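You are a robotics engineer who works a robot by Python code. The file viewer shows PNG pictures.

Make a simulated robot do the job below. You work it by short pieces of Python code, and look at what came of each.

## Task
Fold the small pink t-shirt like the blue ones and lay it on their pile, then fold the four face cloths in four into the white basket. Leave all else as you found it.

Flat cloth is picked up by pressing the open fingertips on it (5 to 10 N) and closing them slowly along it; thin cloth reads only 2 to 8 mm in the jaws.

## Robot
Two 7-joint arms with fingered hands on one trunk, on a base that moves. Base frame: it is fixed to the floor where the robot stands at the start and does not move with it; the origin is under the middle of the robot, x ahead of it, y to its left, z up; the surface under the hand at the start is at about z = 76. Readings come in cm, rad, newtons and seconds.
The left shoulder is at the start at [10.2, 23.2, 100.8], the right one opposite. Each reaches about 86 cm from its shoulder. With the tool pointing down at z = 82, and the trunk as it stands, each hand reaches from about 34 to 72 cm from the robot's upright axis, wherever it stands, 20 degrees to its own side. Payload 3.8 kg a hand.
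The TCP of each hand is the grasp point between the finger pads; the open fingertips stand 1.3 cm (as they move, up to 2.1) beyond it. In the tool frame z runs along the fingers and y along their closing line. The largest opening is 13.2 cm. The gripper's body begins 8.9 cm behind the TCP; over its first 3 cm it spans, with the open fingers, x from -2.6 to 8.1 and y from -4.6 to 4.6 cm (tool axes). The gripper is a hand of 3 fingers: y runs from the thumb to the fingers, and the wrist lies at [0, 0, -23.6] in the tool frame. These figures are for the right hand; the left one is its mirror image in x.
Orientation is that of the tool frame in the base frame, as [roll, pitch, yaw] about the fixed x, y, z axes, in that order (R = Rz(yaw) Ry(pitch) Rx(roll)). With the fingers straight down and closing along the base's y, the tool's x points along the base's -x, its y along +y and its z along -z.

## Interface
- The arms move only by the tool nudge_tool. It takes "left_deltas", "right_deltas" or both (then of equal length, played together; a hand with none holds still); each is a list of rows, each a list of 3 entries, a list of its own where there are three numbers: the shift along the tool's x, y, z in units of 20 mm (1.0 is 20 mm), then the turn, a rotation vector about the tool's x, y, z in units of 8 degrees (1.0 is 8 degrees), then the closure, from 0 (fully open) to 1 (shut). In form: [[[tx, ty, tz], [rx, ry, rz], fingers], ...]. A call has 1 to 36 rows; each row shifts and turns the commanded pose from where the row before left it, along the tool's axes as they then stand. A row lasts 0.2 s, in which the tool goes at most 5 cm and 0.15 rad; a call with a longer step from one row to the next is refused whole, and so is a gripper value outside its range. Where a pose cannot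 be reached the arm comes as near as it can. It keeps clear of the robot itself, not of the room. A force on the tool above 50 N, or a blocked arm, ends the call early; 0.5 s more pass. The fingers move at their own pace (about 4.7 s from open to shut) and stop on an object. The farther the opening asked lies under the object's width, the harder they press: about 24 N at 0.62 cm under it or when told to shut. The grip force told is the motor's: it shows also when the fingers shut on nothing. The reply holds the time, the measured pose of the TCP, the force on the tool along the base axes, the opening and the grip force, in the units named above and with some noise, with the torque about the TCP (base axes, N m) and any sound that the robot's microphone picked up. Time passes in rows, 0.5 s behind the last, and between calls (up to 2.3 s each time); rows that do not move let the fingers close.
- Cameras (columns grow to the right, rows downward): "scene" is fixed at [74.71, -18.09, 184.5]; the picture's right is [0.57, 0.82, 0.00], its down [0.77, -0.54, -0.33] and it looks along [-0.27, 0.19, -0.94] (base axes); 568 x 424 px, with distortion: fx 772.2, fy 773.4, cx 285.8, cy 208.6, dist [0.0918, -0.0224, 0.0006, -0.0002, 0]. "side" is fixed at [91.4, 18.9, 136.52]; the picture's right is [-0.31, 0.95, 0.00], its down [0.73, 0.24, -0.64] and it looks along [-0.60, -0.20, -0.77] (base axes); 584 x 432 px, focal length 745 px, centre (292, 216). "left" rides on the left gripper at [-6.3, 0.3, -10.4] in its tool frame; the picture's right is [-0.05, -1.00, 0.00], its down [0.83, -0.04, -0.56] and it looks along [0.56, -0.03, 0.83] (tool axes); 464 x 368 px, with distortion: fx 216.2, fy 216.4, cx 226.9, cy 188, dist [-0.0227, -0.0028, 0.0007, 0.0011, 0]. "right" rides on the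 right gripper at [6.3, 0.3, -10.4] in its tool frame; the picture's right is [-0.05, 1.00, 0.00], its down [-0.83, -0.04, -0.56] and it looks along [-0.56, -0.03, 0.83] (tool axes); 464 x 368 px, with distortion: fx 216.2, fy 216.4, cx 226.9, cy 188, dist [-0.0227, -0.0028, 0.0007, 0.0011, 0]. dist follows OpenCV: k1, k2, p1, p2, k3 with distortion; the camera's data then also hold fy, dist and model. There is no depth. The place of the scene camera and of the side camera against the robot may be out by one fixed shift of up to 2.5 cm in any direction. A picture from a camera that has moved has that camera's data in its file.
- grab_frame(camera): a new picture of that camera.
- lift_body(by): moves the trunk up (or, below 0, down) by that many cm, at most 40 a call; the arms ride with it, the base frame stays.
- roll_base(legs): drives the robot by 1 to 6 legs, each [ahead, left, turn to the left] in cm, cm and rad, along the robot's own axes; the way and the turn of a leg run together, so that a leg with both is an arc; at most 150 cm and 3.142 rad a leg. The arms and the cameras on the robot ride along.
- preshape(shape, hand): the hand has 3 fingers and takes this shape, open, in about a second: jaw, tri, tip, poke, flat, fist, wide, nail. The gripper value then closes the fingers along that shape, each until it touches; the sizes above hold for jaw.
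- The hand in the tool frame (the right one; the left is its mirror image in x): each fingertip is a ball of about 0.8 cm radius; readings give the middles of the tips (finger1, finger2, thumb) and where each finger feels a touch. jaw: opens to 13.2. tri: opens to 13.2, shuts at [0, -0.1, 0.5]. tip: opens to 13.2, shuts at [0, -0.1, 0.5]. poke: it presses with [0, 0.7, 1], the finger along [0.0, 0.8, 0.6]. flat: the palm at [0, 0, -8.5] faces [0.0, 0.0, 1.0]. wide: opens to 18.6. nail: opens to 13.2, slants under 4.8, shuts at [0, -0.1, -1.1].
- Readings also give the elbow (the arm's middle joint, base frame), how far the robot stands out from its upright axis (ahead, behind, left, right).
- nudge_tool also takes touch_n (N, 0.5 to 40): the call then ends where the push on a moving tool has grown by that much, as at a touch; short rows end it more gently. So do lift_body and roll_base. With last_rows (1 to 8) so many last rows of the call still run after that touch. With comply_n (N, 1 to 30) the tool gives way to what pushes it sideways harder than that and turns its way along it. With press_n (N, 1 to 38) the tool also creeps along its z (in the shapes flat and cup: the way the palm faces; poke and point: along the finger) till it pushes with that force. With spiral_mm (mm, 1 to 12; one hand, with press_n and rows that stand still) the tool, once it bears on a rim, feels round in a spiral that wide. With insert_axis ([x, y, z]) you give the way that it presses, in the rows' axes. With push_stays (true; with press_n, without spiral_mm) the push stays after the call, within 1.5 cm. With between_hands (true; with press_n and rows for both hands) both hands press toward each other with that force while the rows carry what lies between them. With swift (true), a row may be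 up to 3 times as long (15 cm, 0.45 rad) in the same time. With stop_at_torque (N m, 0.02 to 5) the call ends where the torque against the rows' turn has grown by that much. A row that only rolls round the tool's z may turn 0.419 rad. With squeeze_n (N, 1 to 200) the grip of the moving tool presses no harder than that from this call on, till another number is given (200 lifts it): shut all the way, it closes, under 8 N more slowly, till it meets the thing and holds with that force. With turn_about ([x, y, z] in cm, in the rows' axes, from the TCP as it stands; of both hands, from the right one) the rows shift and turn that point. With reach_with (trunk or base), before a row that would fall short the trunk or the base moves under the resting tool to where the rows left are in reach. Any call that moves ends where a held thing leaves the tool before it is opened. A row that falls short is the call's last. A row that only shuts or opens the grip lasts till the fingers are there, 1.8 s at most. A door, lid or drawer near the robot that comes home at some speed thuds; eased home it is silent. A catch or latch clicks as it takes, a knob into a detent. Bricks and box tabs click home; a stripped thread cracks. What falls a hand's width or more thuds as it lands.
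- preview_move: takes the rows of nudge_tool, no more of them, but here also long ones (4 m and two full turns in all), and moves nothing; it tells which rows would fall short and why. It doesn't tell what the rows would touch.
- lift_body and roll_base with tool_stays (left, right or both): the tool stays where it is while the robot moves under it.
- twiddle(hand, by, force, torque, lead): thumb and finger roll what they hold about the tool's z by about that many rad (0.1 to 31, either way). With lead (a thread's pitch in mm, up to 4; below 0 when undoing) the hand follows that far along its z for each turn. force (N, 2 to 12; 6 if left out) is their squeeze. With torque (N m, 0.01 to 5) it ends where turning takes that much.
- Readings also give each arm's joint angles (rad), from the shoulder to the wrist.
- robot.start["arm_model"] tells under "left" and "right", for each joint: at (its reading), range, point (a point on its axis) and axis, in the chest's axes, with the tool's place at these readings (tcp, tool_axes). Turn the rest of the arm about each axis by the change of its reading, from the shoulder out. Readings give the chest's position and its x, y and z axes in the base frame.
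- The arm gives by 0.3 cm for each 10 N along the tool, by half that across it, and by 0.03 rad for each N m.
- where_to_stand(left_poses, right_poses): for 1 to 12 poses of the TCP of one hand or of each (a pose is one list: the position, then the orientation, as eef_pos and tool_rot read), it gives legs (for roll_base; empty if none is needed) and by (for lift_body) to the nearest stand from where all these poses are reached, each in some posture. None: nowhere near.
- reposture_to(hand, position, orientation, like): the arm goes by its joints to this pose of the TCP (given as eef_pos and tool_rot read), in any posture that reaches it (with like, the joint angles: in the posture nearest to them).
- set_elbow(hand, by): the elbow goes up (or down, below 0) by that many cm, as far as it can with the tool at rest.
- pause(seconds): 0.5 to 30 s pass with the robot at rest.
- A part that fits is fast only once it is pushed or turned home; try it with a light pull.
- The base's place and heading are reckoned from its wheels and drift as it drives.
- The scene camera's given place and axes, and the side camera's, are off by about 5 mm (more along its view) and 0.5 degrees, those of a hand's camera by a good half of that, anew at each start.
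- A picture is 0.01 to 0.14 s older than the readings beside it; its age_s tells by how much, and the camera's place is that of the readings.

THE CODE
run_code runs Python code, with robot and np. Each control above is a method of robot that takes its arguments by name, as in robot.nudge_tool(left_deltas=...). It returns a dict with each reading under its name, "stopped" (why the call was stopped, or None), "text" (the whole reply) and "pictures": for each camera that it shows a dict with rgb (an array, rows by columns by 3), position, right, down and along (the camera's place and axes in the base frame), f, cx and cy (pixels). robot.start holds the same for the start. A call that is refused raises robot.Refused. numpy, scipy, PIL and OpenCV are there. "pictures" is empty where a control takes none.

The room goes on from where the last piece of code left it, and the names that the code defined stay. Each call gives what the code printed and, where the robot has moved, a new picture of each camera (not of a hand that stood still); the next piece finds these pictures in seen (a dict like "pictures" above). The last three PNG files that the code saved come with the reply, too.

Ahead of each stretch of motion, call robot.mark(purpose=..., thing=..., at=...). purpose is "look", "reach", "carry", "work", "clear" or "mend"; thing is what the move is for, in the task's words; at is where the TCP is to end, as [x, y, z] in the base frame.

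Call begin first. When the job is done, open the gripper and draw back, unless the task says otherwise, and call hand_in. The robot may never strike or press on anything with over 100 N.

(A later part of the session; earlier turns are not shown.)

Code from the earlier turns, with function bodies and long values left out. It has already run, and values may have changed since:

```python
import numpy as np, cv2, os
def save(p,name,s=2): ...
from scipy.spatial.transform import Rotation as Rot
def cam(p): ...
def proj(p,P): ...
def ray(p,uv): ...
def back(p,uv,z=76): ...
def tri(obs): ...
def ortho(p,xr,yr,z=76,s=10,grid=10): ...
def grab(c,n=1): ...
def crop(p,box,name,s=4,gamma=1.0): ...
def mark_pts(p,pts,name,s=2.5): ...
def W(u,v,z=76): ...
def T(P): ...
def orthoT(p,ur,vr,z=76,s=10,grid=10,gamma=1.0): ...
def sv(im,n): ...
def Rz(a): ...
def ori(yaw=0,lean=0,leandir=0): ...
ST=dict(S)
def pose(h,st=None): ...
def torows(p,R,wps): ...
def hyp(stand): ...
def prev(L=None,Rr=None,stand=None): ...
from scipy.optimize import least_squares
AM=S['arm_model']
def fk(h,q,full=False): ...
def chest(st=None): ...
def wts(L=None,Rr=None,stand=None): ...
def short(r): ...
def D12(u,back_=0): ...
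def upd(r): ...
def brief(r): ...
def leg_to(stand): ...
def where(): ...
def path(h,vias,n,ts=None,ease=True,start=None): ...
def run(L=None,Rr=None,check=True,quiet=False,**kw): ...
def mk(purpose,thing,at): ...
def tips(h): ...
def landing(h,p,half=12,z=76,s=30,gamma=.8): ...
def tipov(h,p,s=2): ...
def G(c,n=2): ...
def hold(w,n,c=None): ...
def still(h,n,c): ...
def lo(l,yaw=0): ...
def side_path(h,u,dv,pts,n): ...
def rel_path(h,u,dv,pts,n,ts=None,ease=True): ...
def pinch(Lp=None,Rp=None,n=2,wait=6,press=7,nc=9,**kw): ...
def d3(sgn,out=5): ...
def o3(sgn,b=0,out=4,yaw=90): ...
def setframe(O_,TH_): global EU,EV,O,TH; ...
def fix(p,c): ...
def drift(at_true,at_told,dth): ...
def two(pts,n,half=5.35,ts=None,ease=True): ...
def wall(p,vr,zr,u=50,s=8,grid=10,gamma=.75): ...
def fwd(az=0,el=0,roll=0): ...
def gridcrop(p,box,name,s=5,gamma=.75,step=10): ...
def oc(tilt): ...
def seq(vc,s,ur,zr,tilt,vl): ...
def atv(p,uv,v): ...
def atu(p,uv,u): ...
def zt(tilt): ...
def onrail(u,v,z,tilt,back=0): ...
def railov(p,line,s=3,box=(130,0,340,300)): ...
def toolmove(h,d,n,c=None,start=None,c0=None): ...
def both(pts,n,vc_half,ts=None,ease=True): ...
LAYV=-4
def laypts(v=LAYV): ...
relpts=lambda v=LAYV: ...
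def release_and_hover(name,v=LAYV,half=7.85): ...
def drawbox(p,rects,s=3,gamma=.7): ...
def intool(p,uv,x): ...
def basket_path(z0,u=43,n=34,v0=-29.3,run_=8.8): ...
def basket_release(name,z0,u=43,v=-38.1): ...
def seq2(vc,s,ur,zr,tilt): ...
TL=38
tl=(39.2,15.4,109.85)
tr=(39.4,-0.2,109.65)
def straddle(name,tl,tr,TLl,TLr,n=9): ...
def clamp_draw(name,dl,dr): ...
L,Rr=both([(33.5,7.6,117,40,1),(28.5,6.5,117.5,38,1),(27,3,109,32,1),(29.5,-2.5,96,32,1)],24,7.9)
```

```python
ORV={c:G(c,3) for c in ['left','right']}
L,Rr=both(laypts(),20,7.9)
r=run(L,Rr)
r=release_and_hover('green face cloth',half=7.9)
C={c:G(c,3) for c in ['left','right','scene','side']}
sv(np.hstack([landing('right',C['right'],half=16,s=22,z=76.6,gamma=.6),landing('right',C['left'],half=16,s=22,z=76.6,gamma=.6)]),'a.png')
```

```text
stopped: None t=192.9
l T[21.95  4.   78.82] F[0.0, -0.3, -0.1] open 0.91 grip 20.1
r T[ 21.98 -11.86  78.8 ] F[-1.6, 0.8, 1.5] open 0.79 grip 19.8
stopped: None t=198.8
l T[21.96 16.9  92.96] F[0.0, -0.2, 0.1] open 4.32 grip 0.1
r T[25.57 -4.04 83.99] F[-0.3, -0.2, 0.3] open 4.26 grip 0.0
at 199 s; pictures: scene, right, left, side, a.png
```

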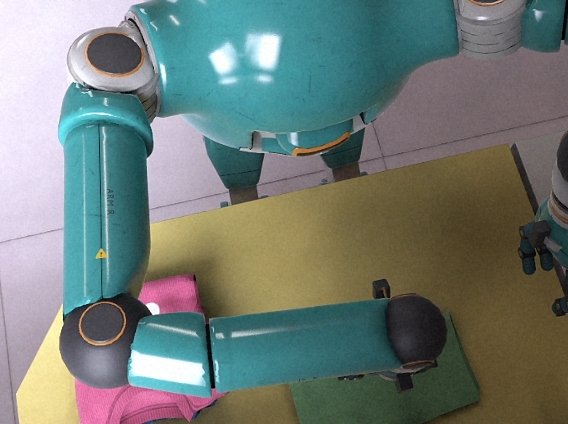

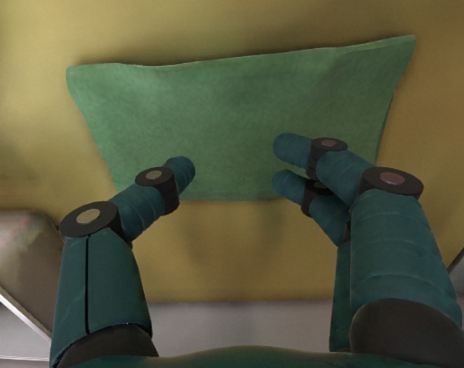

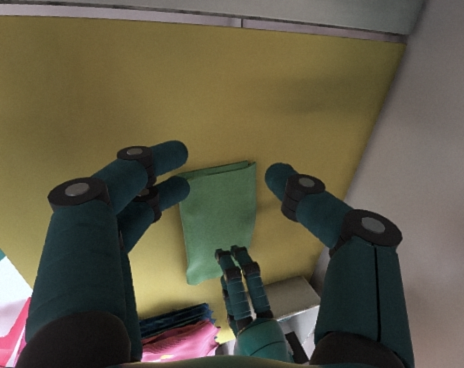

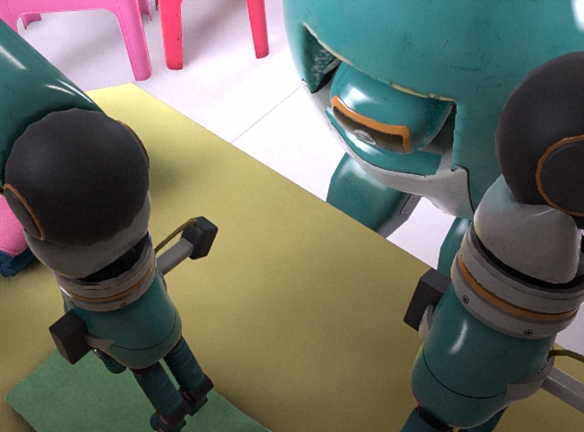

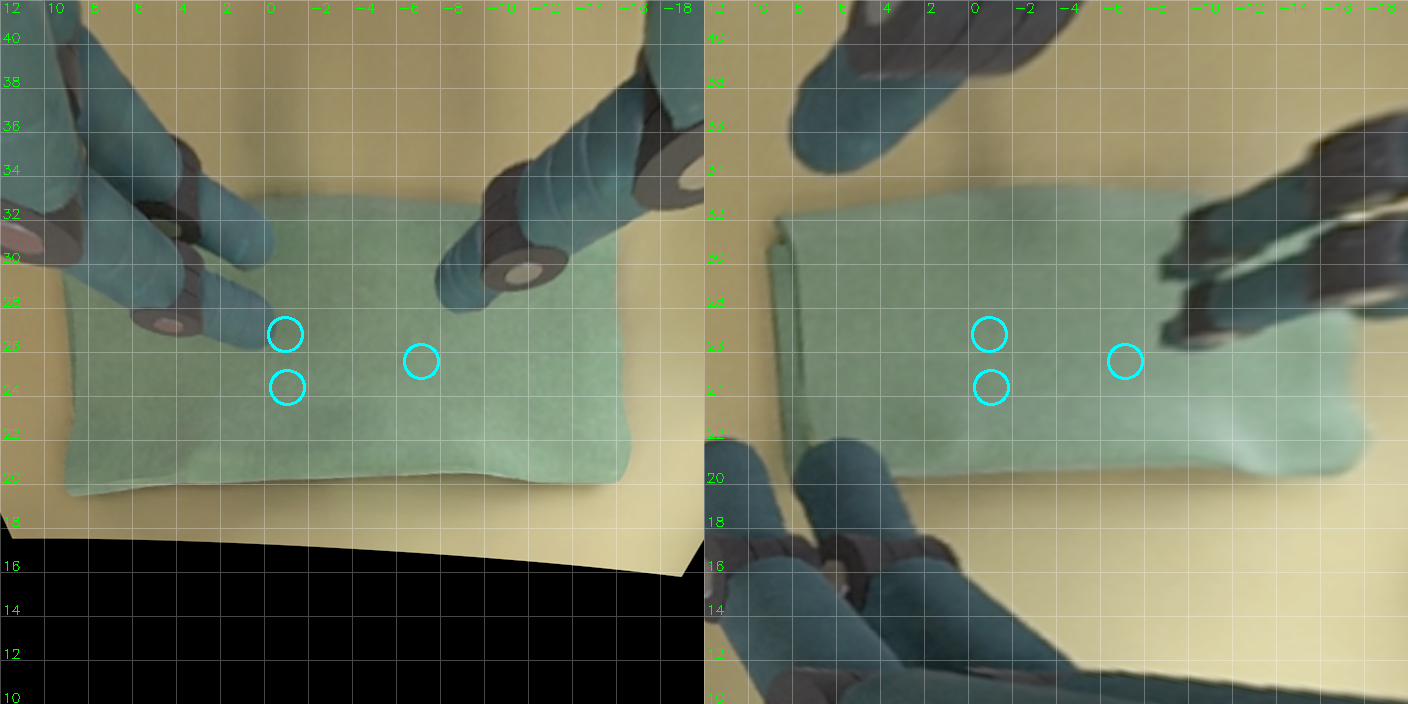

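```python
def fold2(name,u,v):
    mk('reach',name,W(u,v,77.6))
    r=pinch(None,(W(u,v,78.9),ori(0)),n=5,wait=6,press=8,nc=10)
    if r['right_opening']<0.9: print('thin pinch'); return r
    mk('carry',name,W(27,-40,98.5))
    Rr=path('right',[(W(u-.2,v-.2,86),ori(0),1),(W(26,-9,95),ori(0),1),(W(25.5,-24,98.5),lo(-5),1),(W(29,-39.5,98.5),lo(-12),1)],26)
    return run(None,Rr)
r=fold2('green face cloth',26.2,-3.6)
```

```text
stopped: None t=205.2
l T[21.94 16.97 93.03] F[-0.3, -0.2, 0.0] open 4.32 grip 0.0
r T[26.21 -3.45 77.62] F[0.2, 1.1, 8.8] open 1.22 grip 20.2
stopped: None t=210.8
l T[22.   16.97 93.01] F[0.2, 0.0, 0.2] open 4.32 grip 0.1
r T[ 28.96 -39.54  98.32] F[-0.3, -0.3, -0.3] open 1.01 grip 20.0
at 211 s; pictures: scene, right, side
```

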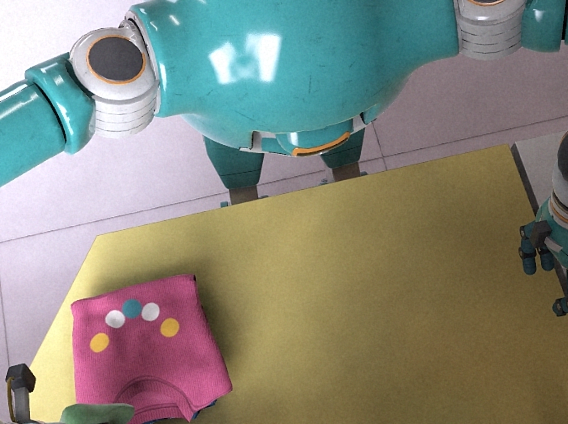

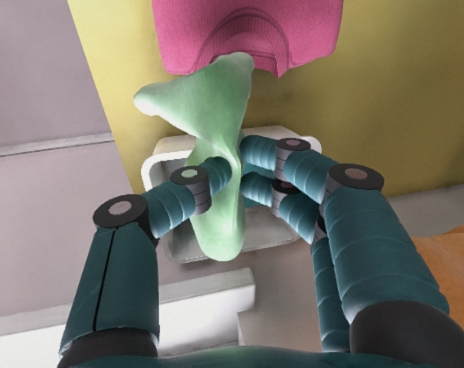

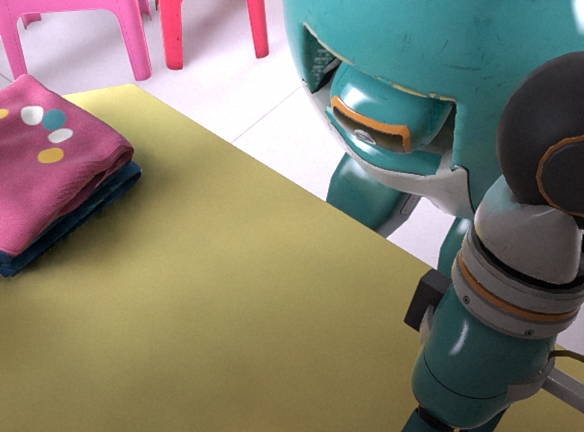

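```python
Rr=basket_path(77.9,u=43,n=32,v0=-29.6,run_=9.0)
mk('carry','green face cloth',Rr[-1][0])
r=run(None,Rr)
C={c:G(c,3) for c in ['right']}
crop(C['right'],(0,0,464,368),'a.png',2.2,.75)
```

```text
stopped: None t=217.8
l T[21.96 17.   93.01] F[-0.1, 0.0, 0.2] open 4.32 grip 0.0
r T[ 42.9  -38.49  81.13] F[0.1, 0.6, 4.1] open 0.99 grip 20.0
at 218 s; pictures: scene, right, side, a.png
```

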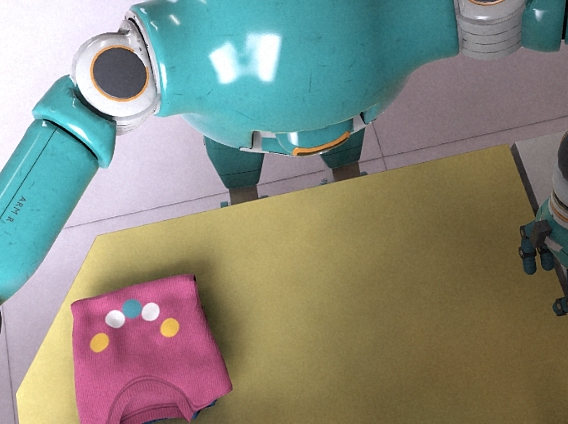

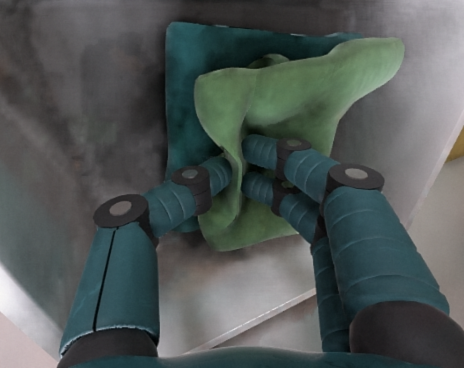

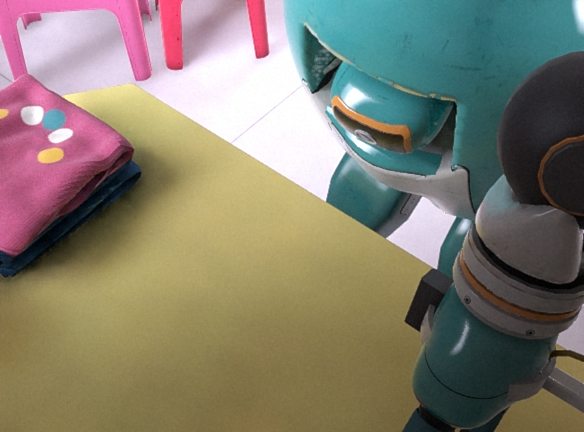

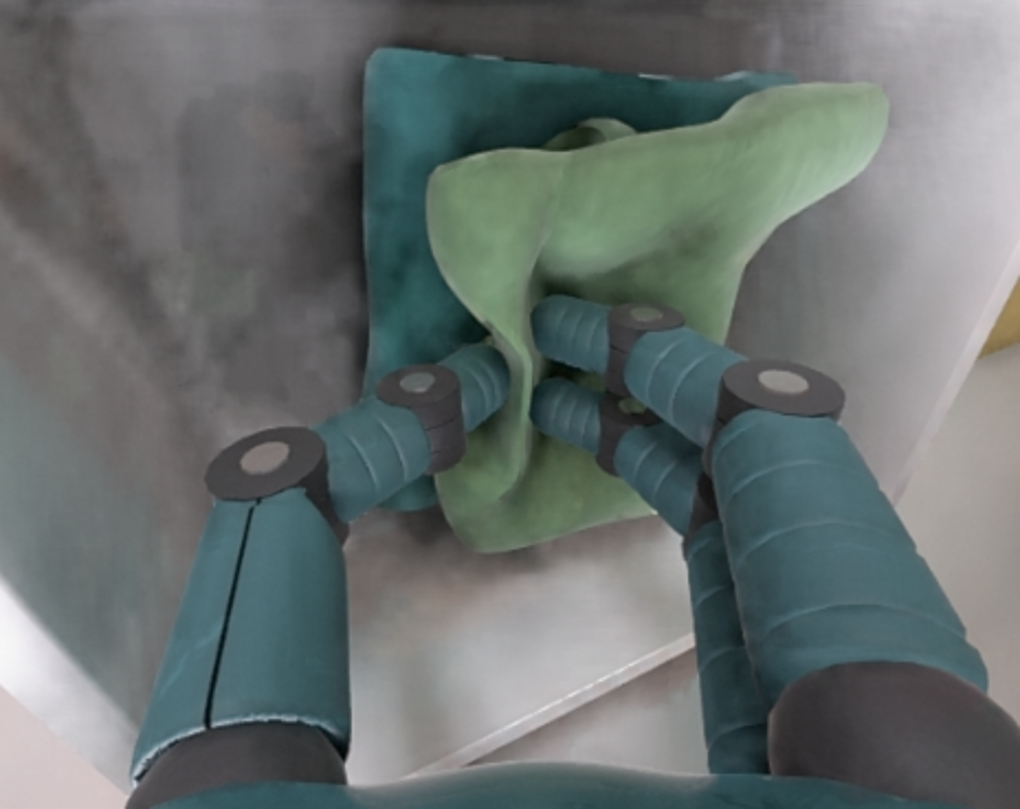

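```python
def lor(l,yaw=0): return ori(0,abs(l),90 if l>0 else -90)@ori().T@ori(yaw)
mk('mend','green face cloth',W(42.5,-31,91.5))
Rr=path('right',[(W(42.8,-36.5,86),lo(-28),1),(W(42.5,-31,91.5),lor(-42,-10),1)],12)
r=run(None,Rr,touch_n=8)
C={c:G(c,3) for c in ['right','left']}
crop(C['right'],(0,0,464,368),'a.png',2.2,.75); crop(C['left'],(200,240,400,368),'b.png',5,.75)
print(T(C['right']['position']))
```

```text
stopped: None t=223.9
l T[21.98 16.97 93.01] F[0.1, -0.3, 0.2] open 4.32 grip 0.0
r T[ 42.57 -31.06  91.23] F[-0.6, -1.0, -0.2] open 0.99 grip 20.4
[ 36.64 -37.39  99.67]
at 225 s; pictures: scene, right, side, a.png, b.png
```

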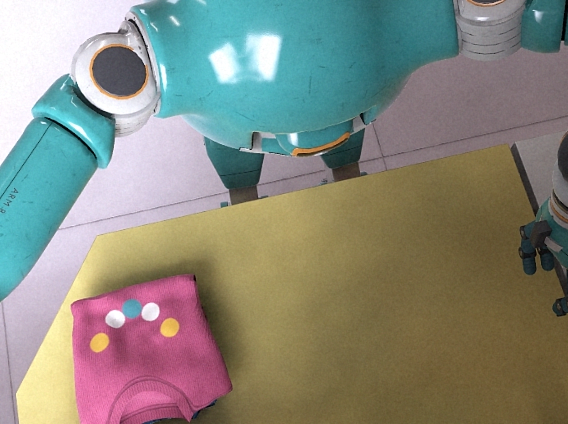

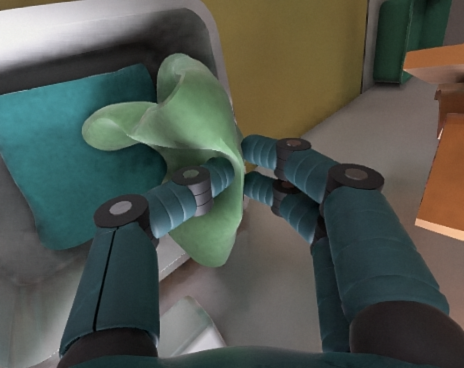

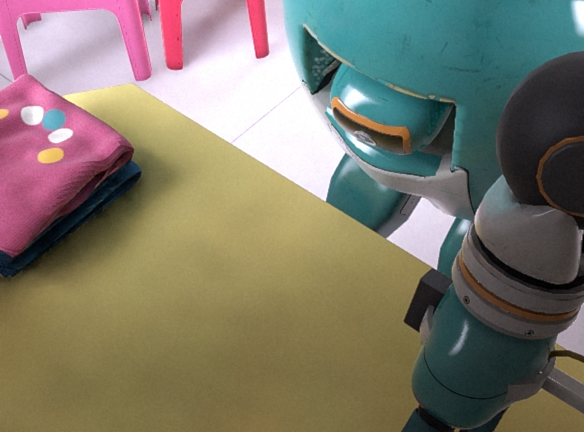

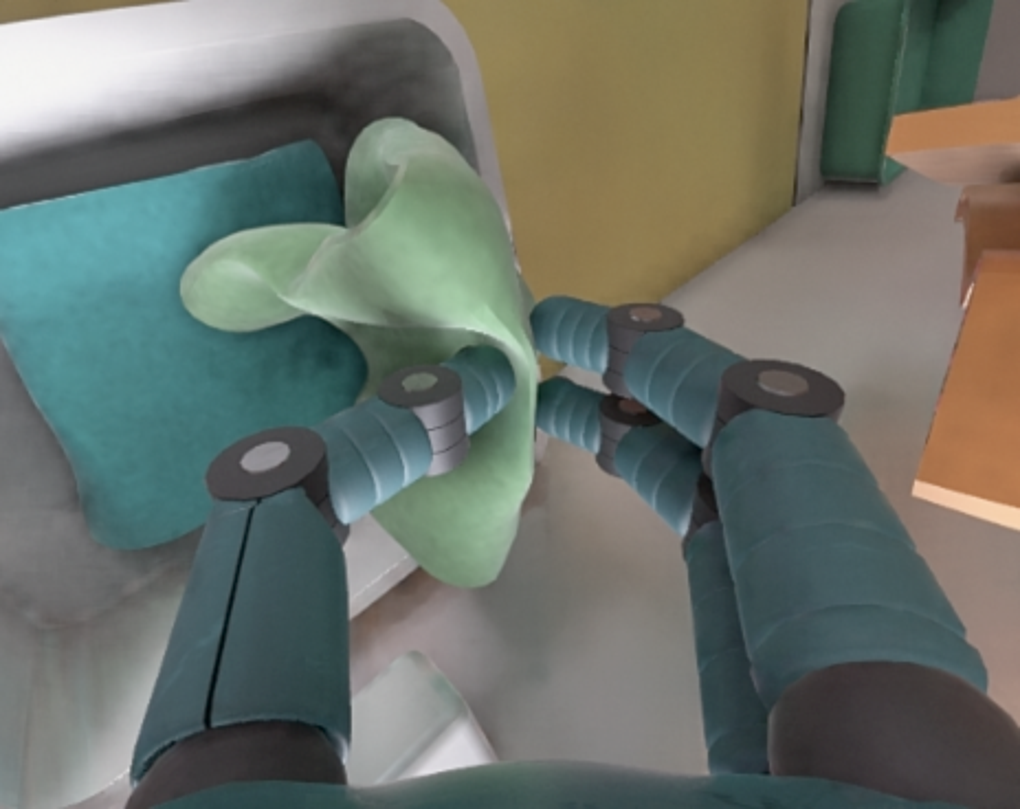

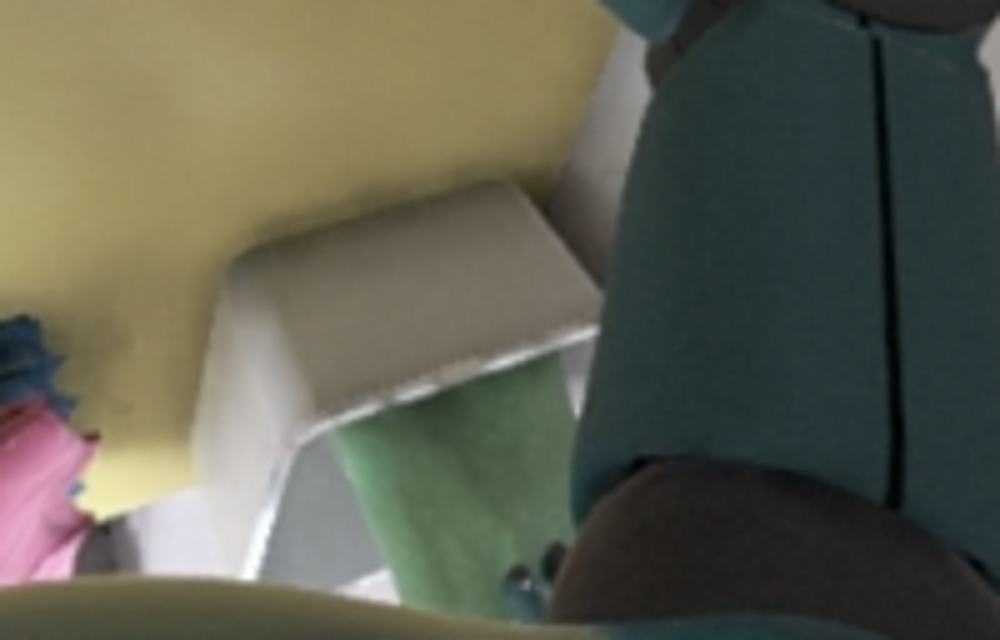

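```python
mk('mend','green face cloth',W(42.6,-31.5,82.2))
Rr=path('right',[(W(42.6,-37,91.2),lo(-24),1),(W(42.6,-42.5,89.8),lo(-10),1)],9)
Rr+=path('right',[(W(42.6,-41.5,88),lo(-9),1),(W(42.6,-38,85.8),lo(-11),1),(W(42.6,-34.3,83.6),lo(-16),1),(W(42.6,-31.5,82.2),lo(-20),1)],17,start=Rr[-1][:2])
r=run(None,Rr,touch_n=8)
C={c:G(c,3) for c in ['right']}
crop(C['right'],(0,0,464,368),'a.png',2.2,.75)
```

```text
stopped: None t=235.4
l T[22.01 16.95 92.99] F[-0.1, -0.1, -0.1] open 4.32 grip 0.1
r T[ 42.57 -31.48  82.2 ] F[-0.4, -1.2, 0.4] open 0.97 grip 20.0
at 236 s; pictures: scene, right, side, a.png
```

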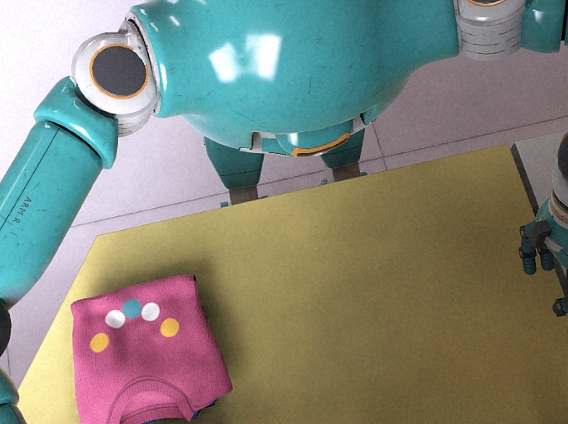

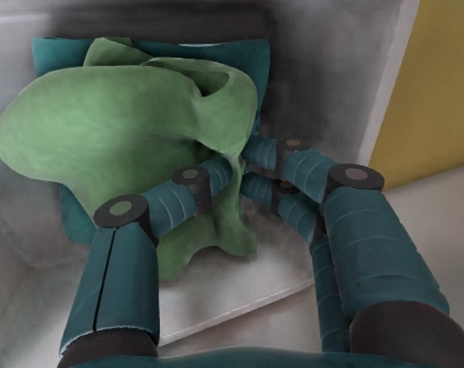

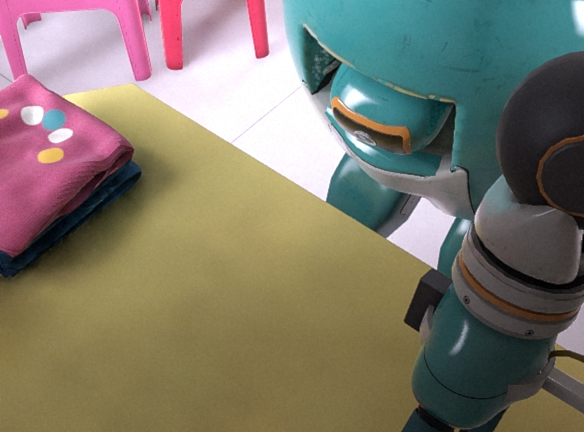

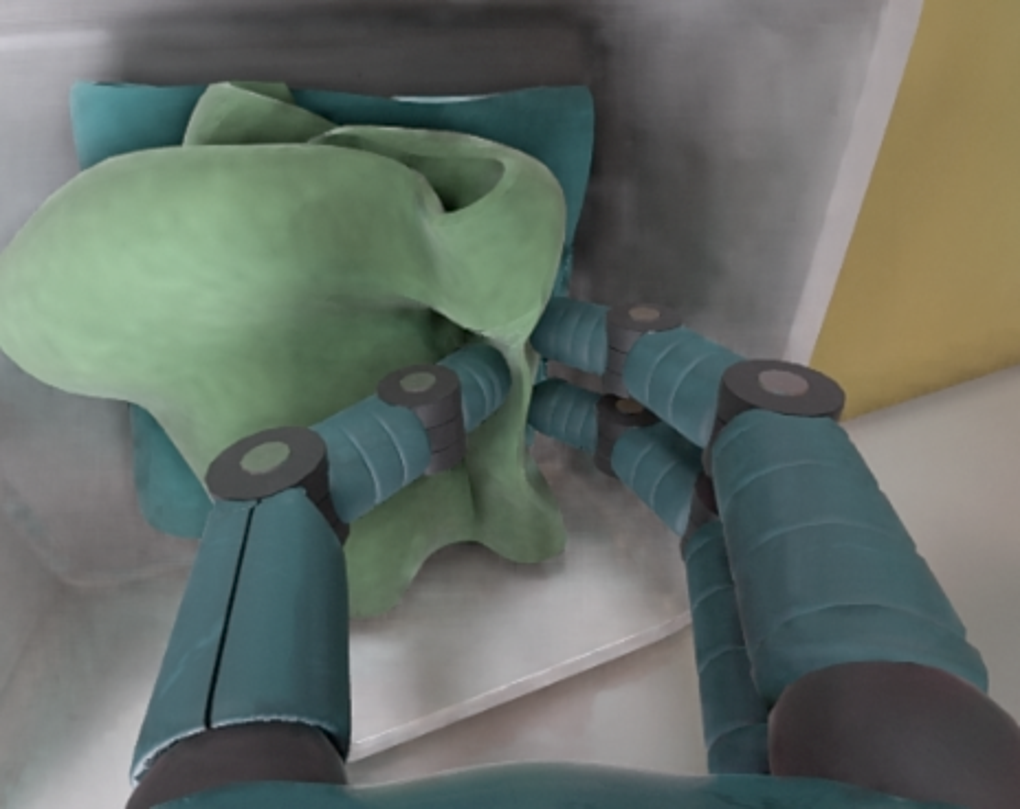

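```python
C={c:G(c,8) for c in ['right','left']}
print(T(C['right']['position']))
sv(np.hstack([orthoT(C['right'],(32,56),(-48,-24),z=z,s=28,grid=2,gamma=.7) for z in(79.5,82)]),'a.png')
crop(C['right'],(0,20,280,300),'b.png',4,.7); crop(C['left'],(200,240,400,368),'c.png',5,.75)
```

```text
[ 36.58 -35.21  92.09]
at 236 s; pictures: a.png, b.png, c.png
```

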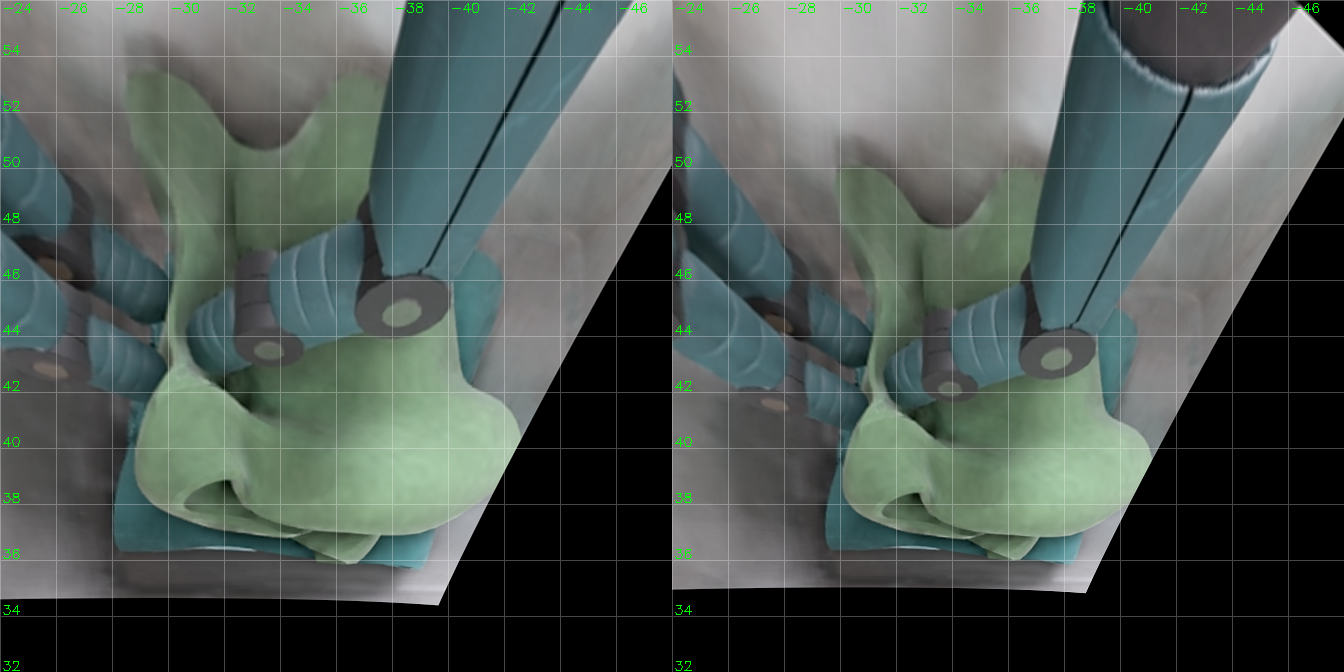

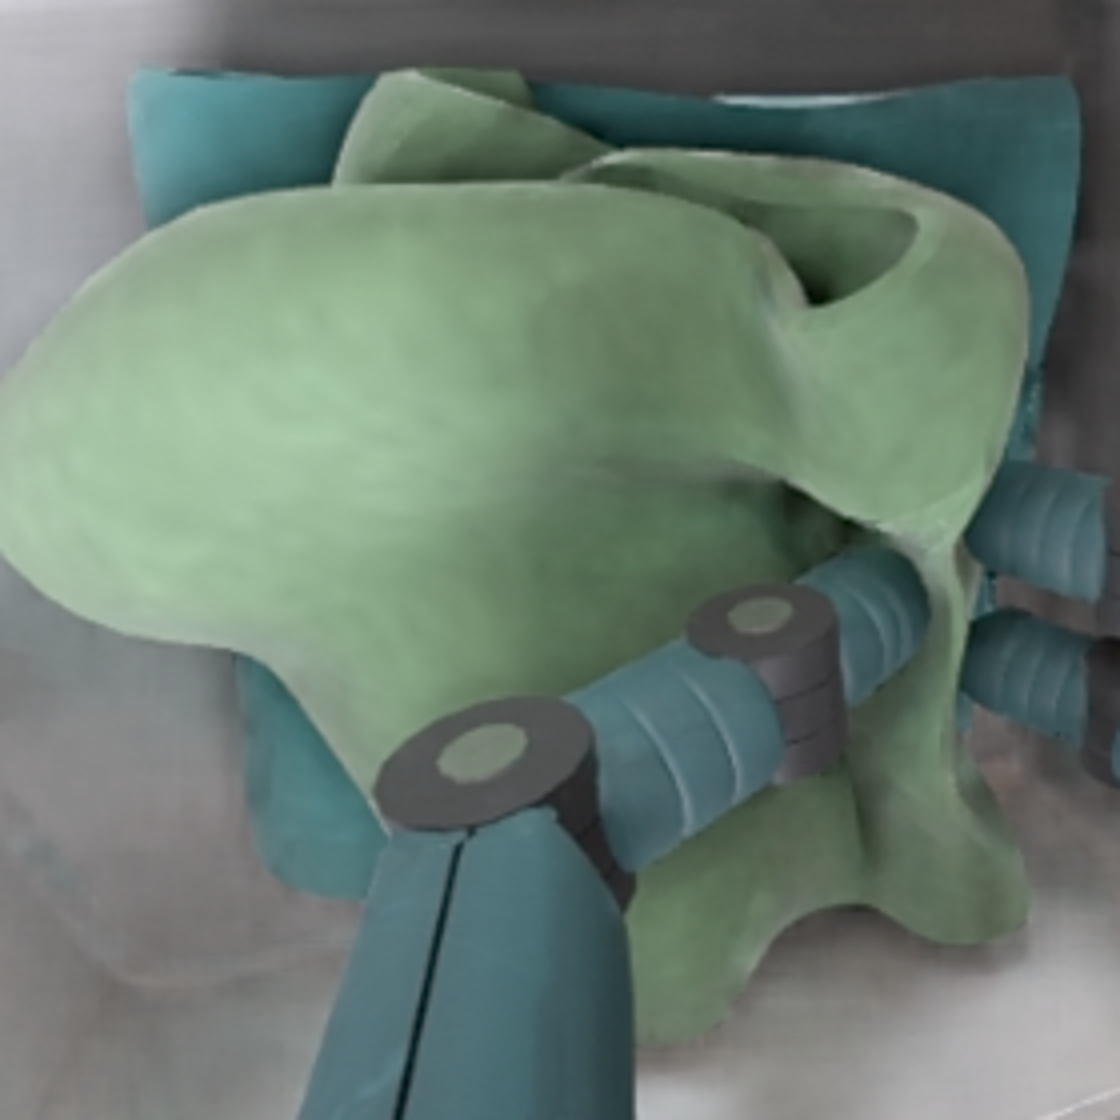

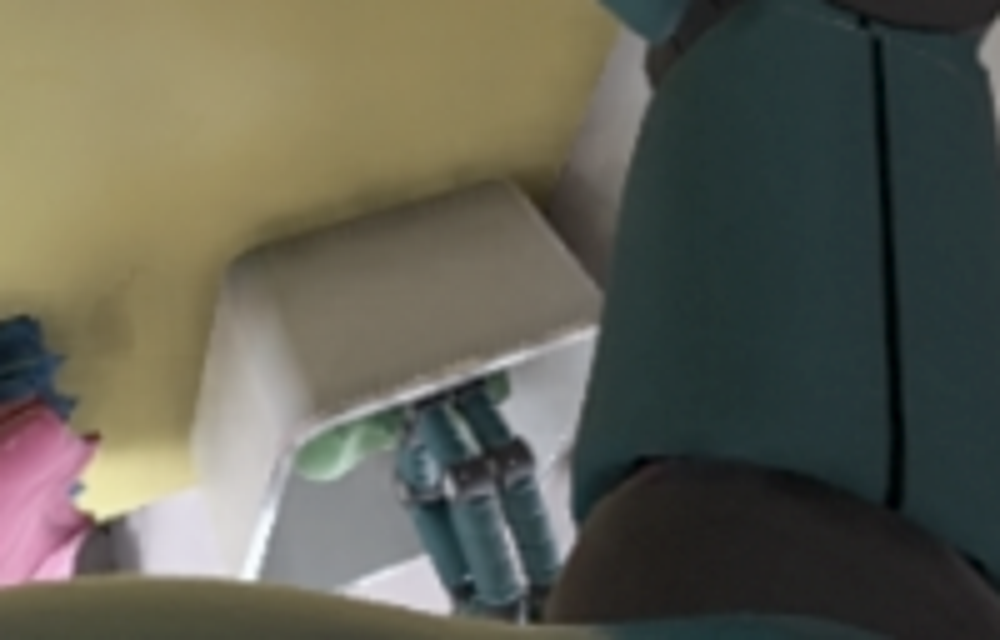

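```python
print(T(ST['right_elbow']),ST['right_joint angles'])
def ik(h,P,R,q0):
    c,Cx=chest(); lo_,hi_=np.array(AM[h]['range']).T
    def f(q):
        p,Q=fk(h,q); return np.r_[Cx@p+c-P,20*Rot.from_matrix((Cx@Q)@R.T).as_rotvec(),0.3*(q-q0)]
    s=least_squares(f,np.clip(q0,lo_+1e-3,hi_-1e-3),bounds=(lo_,hi_)); return s.x,np.linalg.norm(s.fun[:6])
RAIL=[np.array(x,float) for x in [(39.5,22,109.7),(39.5,-33,109.5),(54,-33,109.5)]]
def segd(a,b,c,d):
    t=np.linspace(0,1,40)[:,None]; A=a+(b-a)*t; B=c+(d-c)*np.linspace(0,1,80)[:,None]
    return np.linalg.norm(A[:,None]-B[None],axis=2).min()
def clearance(w,every=2):
    q=np.array(ST['right_joint angles']); c,Cx=chest()
    for i,(P,R,_) in enumerate(w):
        q,e=ik('right',P,R,q); pts=fk('right',q,True)[2]@Cx.T+c
        el,wr=T(pts[3]),T(pts[5]); tcp=T(P)
        d1=min(segd(el,wr,RAIL[k],RAIL[k+1]) for k in(0,1)); d2=min(segd(tcp,wr,RAIL[k],RAIL[k+1]) for k in(0,1))
        if i%every==0 or i==len(w)-1: print(i,tcp,'wrist',wr,'elbow',el,'fore %.1f hand %.1f err %.2f'%(d1,d2,e))
out=path('right',[(W(42.8,-31,86.5),lo(-36),1),(W(43,-26,89),lo(-55),1),(W(43,-16,88.8),lo(-60),1)],16)
print(short(prev(None,out))); clearance(out)
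```

```text
[ 14.24 -48.96 103.9 ] [1.89, 1.171, -1.225, 1.155, 1.937, -1.447, -1.171]
[('l', 'None'), ('r', 'None')]
0 [ 42.58 -31.47  82.76] wrist [ 42.64 -40.28 104.69] elbow [ 14.08 -49.1  103.85] fore 8.7 hand 8.7 err 0.00
2 [ 42.63 -31.36  84.48] wrist [ 42.67 -42.24 105.45] elbow [ 13.72 -49.55 103.8 ] fore 10.1 hand 10.1 err 0.00
4 [ 42.79 -31.03  86.39] wrist [ 42.79 -44.72 105.66] elbow [ 13.43 -49.94 103.36] fore 12.3 hand 11.8 err 0.00
6 [ 42.93 -29.39  88.05] wrist [ 42.92 -46.   104.86] elbow [ 13.39 -50.   102.41] fore 13.8 hand 12.5 err 0.00
8 [ 43.   -26.19  89.  ] wrist [ 42.99 -45.41 102.75] elbow [ 13.48 -49.83 100.74] fore 14.1 hand 12.7 err 0.00
10 [ 43.04 -22.82  88.99] wrist [ 43.04 -42.61 101.91] elbow [ 13.93 -49.2  100.05] fore 12.2 hand 11.6 err 0.00
12 [ 43.03 -19.44  88.93] wrist [ 43.03 -39.6  101.27] elbow [ 14.5  -48.37  99.48] fore 10.5 hand 10.5 err 0.00
14 [ 43.01 -16.83  88.84] wrist [ 43.01 -37.23 100.78] elbow [ 15.   -47.58  99.05] fore 9.7 hand 9.7 err 0.00
15 [ 43.  -16.   88.8] wrist [ 43.   -36.47 100.62] elbow [ 15.18 -47.3   98.91] fore 9.5 hand 9.5 err 0.00
at 236 s; pictures: scene, side
```

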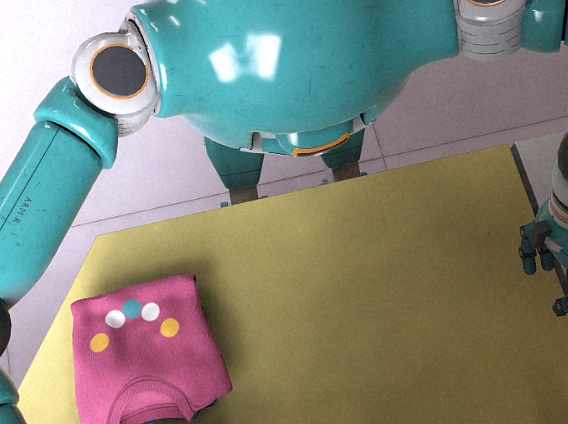

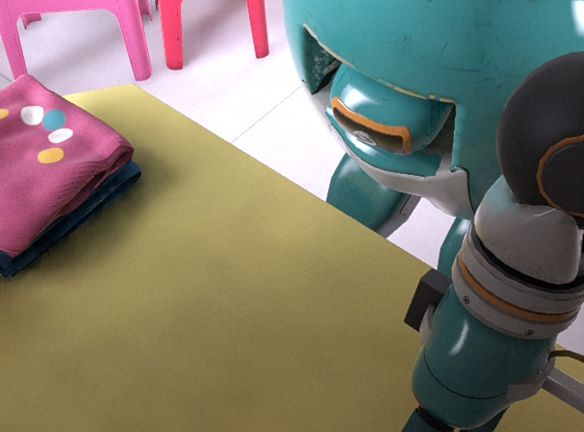

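```python
out=path('right',[(W(42.8,-31,87),lo(-36),1),(W(43,-26,89.6),lo(-55),1),(W(43,-16,89.0),lo(-60),1)],18)
mk('mend','green face cloth',out[-1][0])
r=run(None,out,touch_n=8)
C={c:G(c,3) for c in ['right','left']}
crop(C['right'],(0,0,464,368),'a.png',2.2,.75); crop(C['left'],(180,200,400,368),'b.png',5,.75)
```

```text
stopped: None t=244.3
l T[22.   16.95 93.02] F[0.0, -0.1, -0.3] open 4.32 grip 0.1
r T[ 42.99 -15.95  88.98] F[-1.7, -0.9, 0.0] open 0.94 grip 19.6
at 245 s; pictures: scene, right, side, a.png, b.png
```

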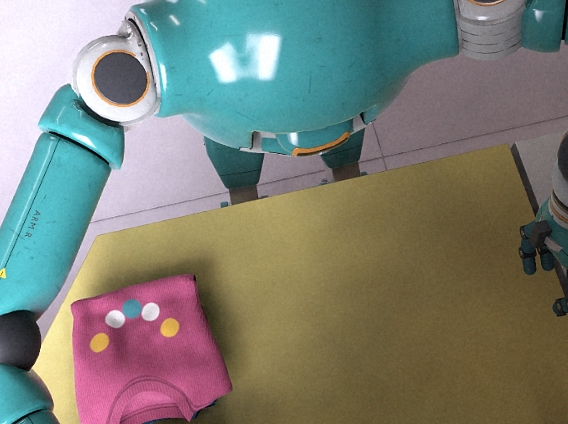

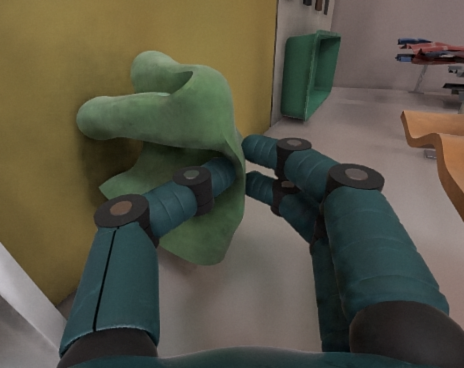

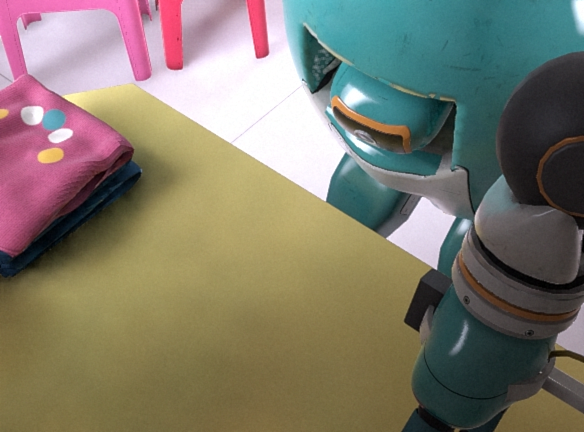

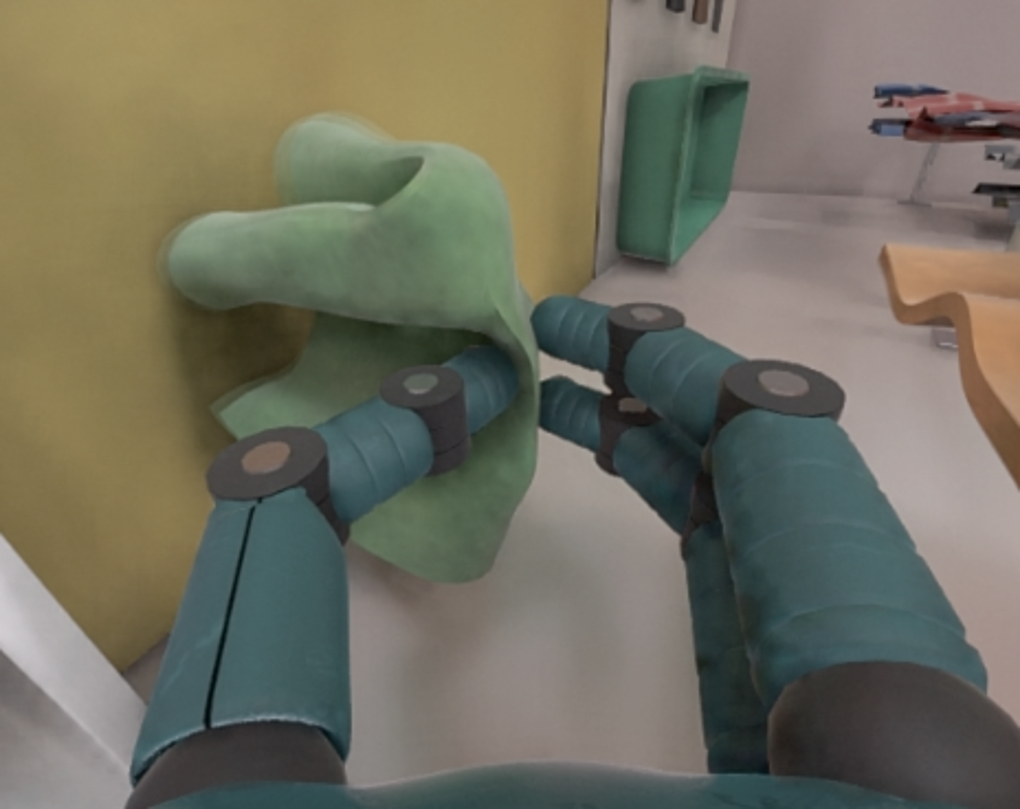

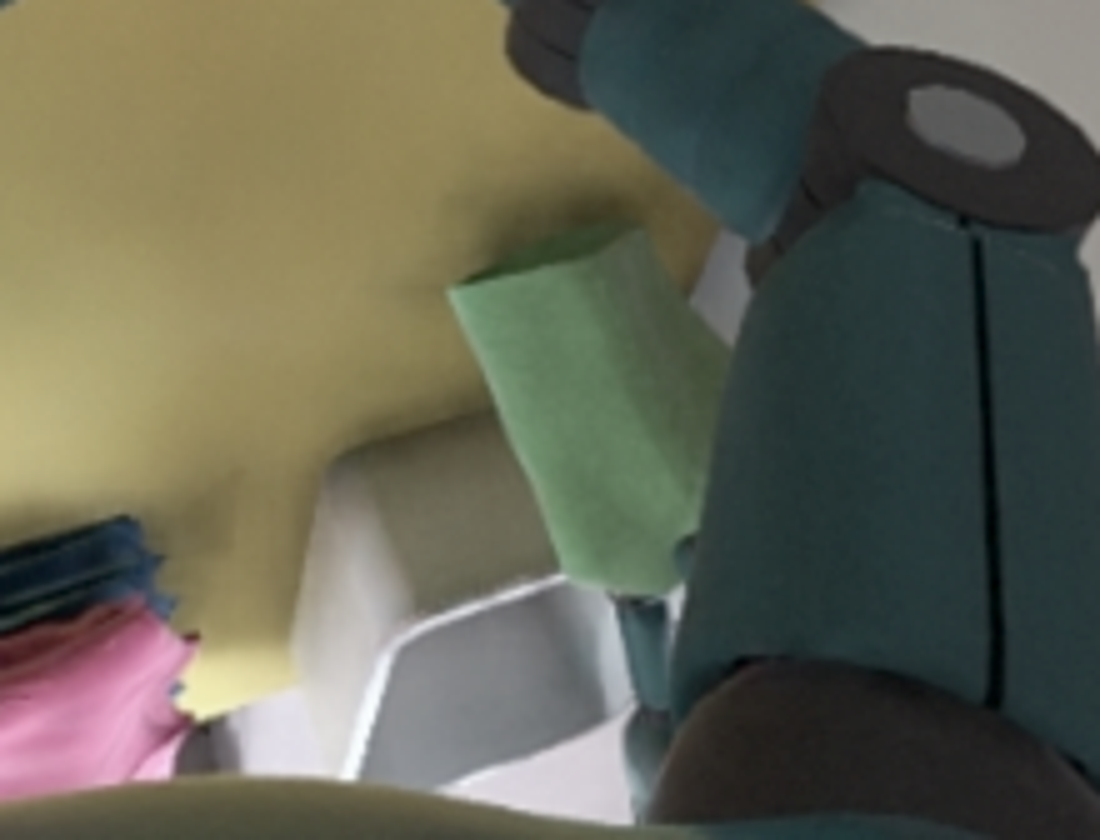

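```python
def comb_path(z0,u=42.8,n=24,vend=-38.7,start=None):
    zt_=z0+3.2
    return path('right',[(W(u,-22,88.4),lo(-57),1),(W(u,-28,max(87,zt_+1.6)),lo(-50),1),(W(u,-33.5,max(85.2,zt_+1)),lo(-40),1),(W(u,vend,zt_),lo(-28),1)],n,start=start)
Rr=comb_path(78.8); mk('mend','green face cloth',Rr[-1][0])
r=run(None,Rr,touch_n=8)
C={c:G(c,3) for c in ['right','left']}
crop(C['right'],(0,0,464,368),'a.png',2.2,.75); crop(C['left'],(180,200,400,368),'b.png',4,.75)
```

```text
stopped: None t=255.5
l T[21.99 16.95 93.  ] F[-0.5, 0.1, -0.1] open 4.32 grip 0.0
r T[ 42.82 -38.67  81.96] F[-0.4, -0.6, -0.1] open 0.91 grip 20.3
at 256 s; pictures: scene, right, side, a.png, b.png
```

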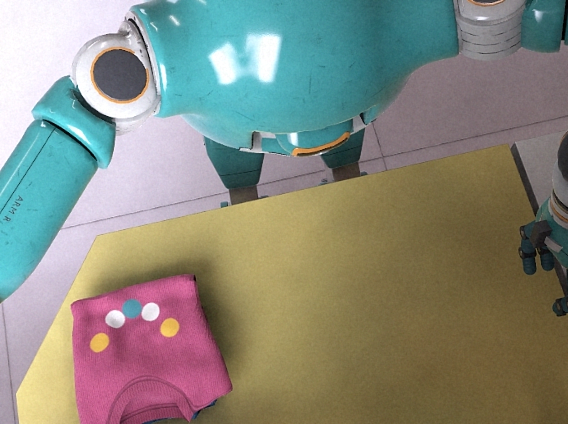

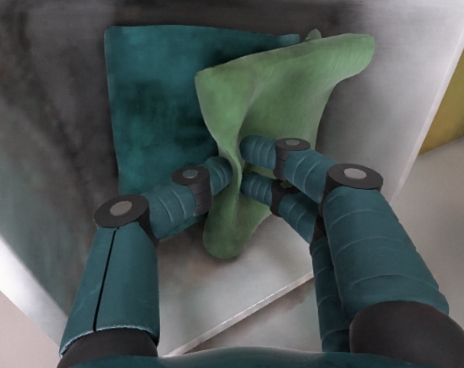

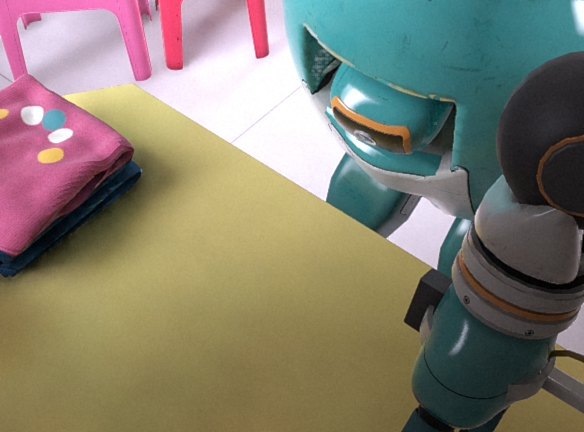

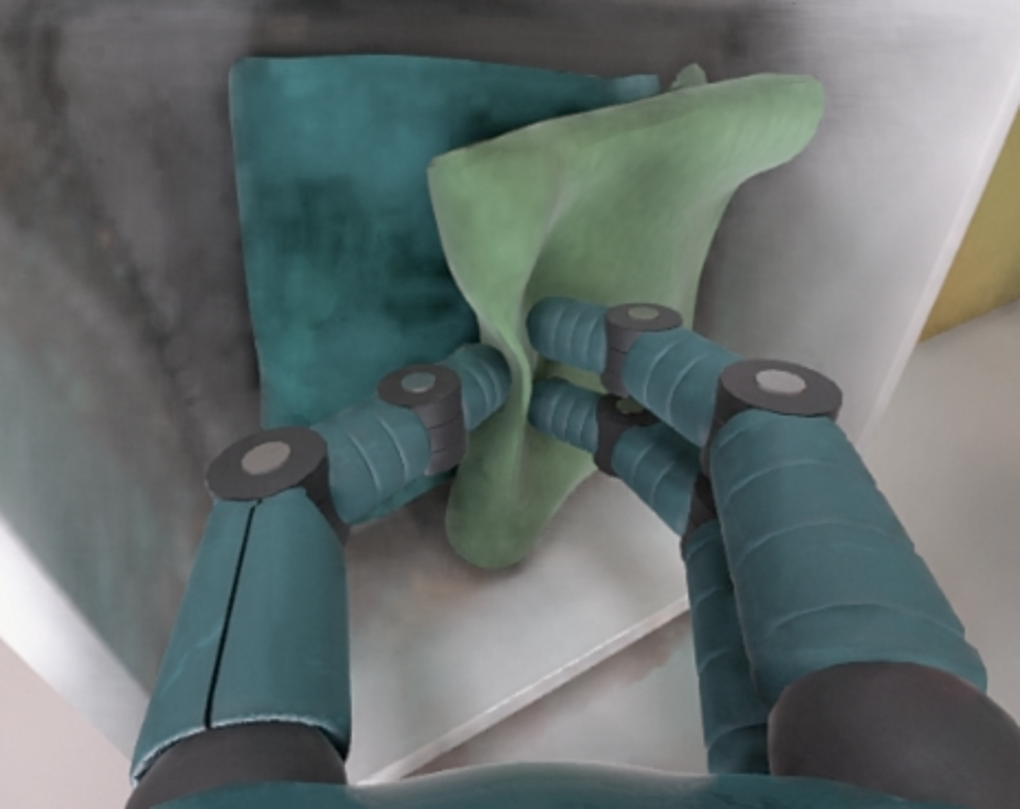

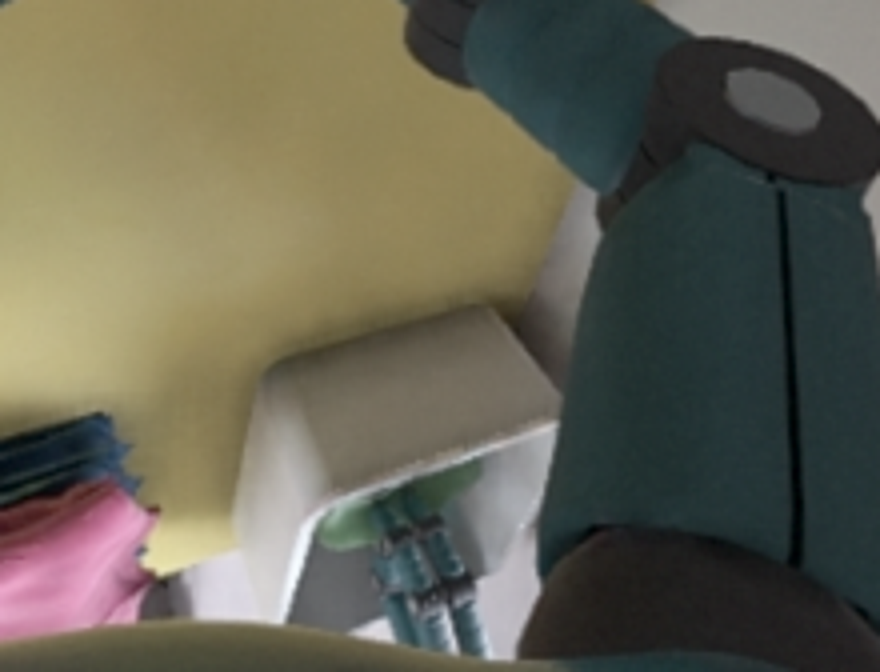

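```python
C={c:G(c,5) for c in ['right']}
sv(np.hstack([orthoT(C['right'],(32,56),(-50,-22),z=z,s=25,grid=2,gamma=.7) for z in(78.3,80.5)]),'a.png')
```

```text
at 256 s; pictures: a.png
```

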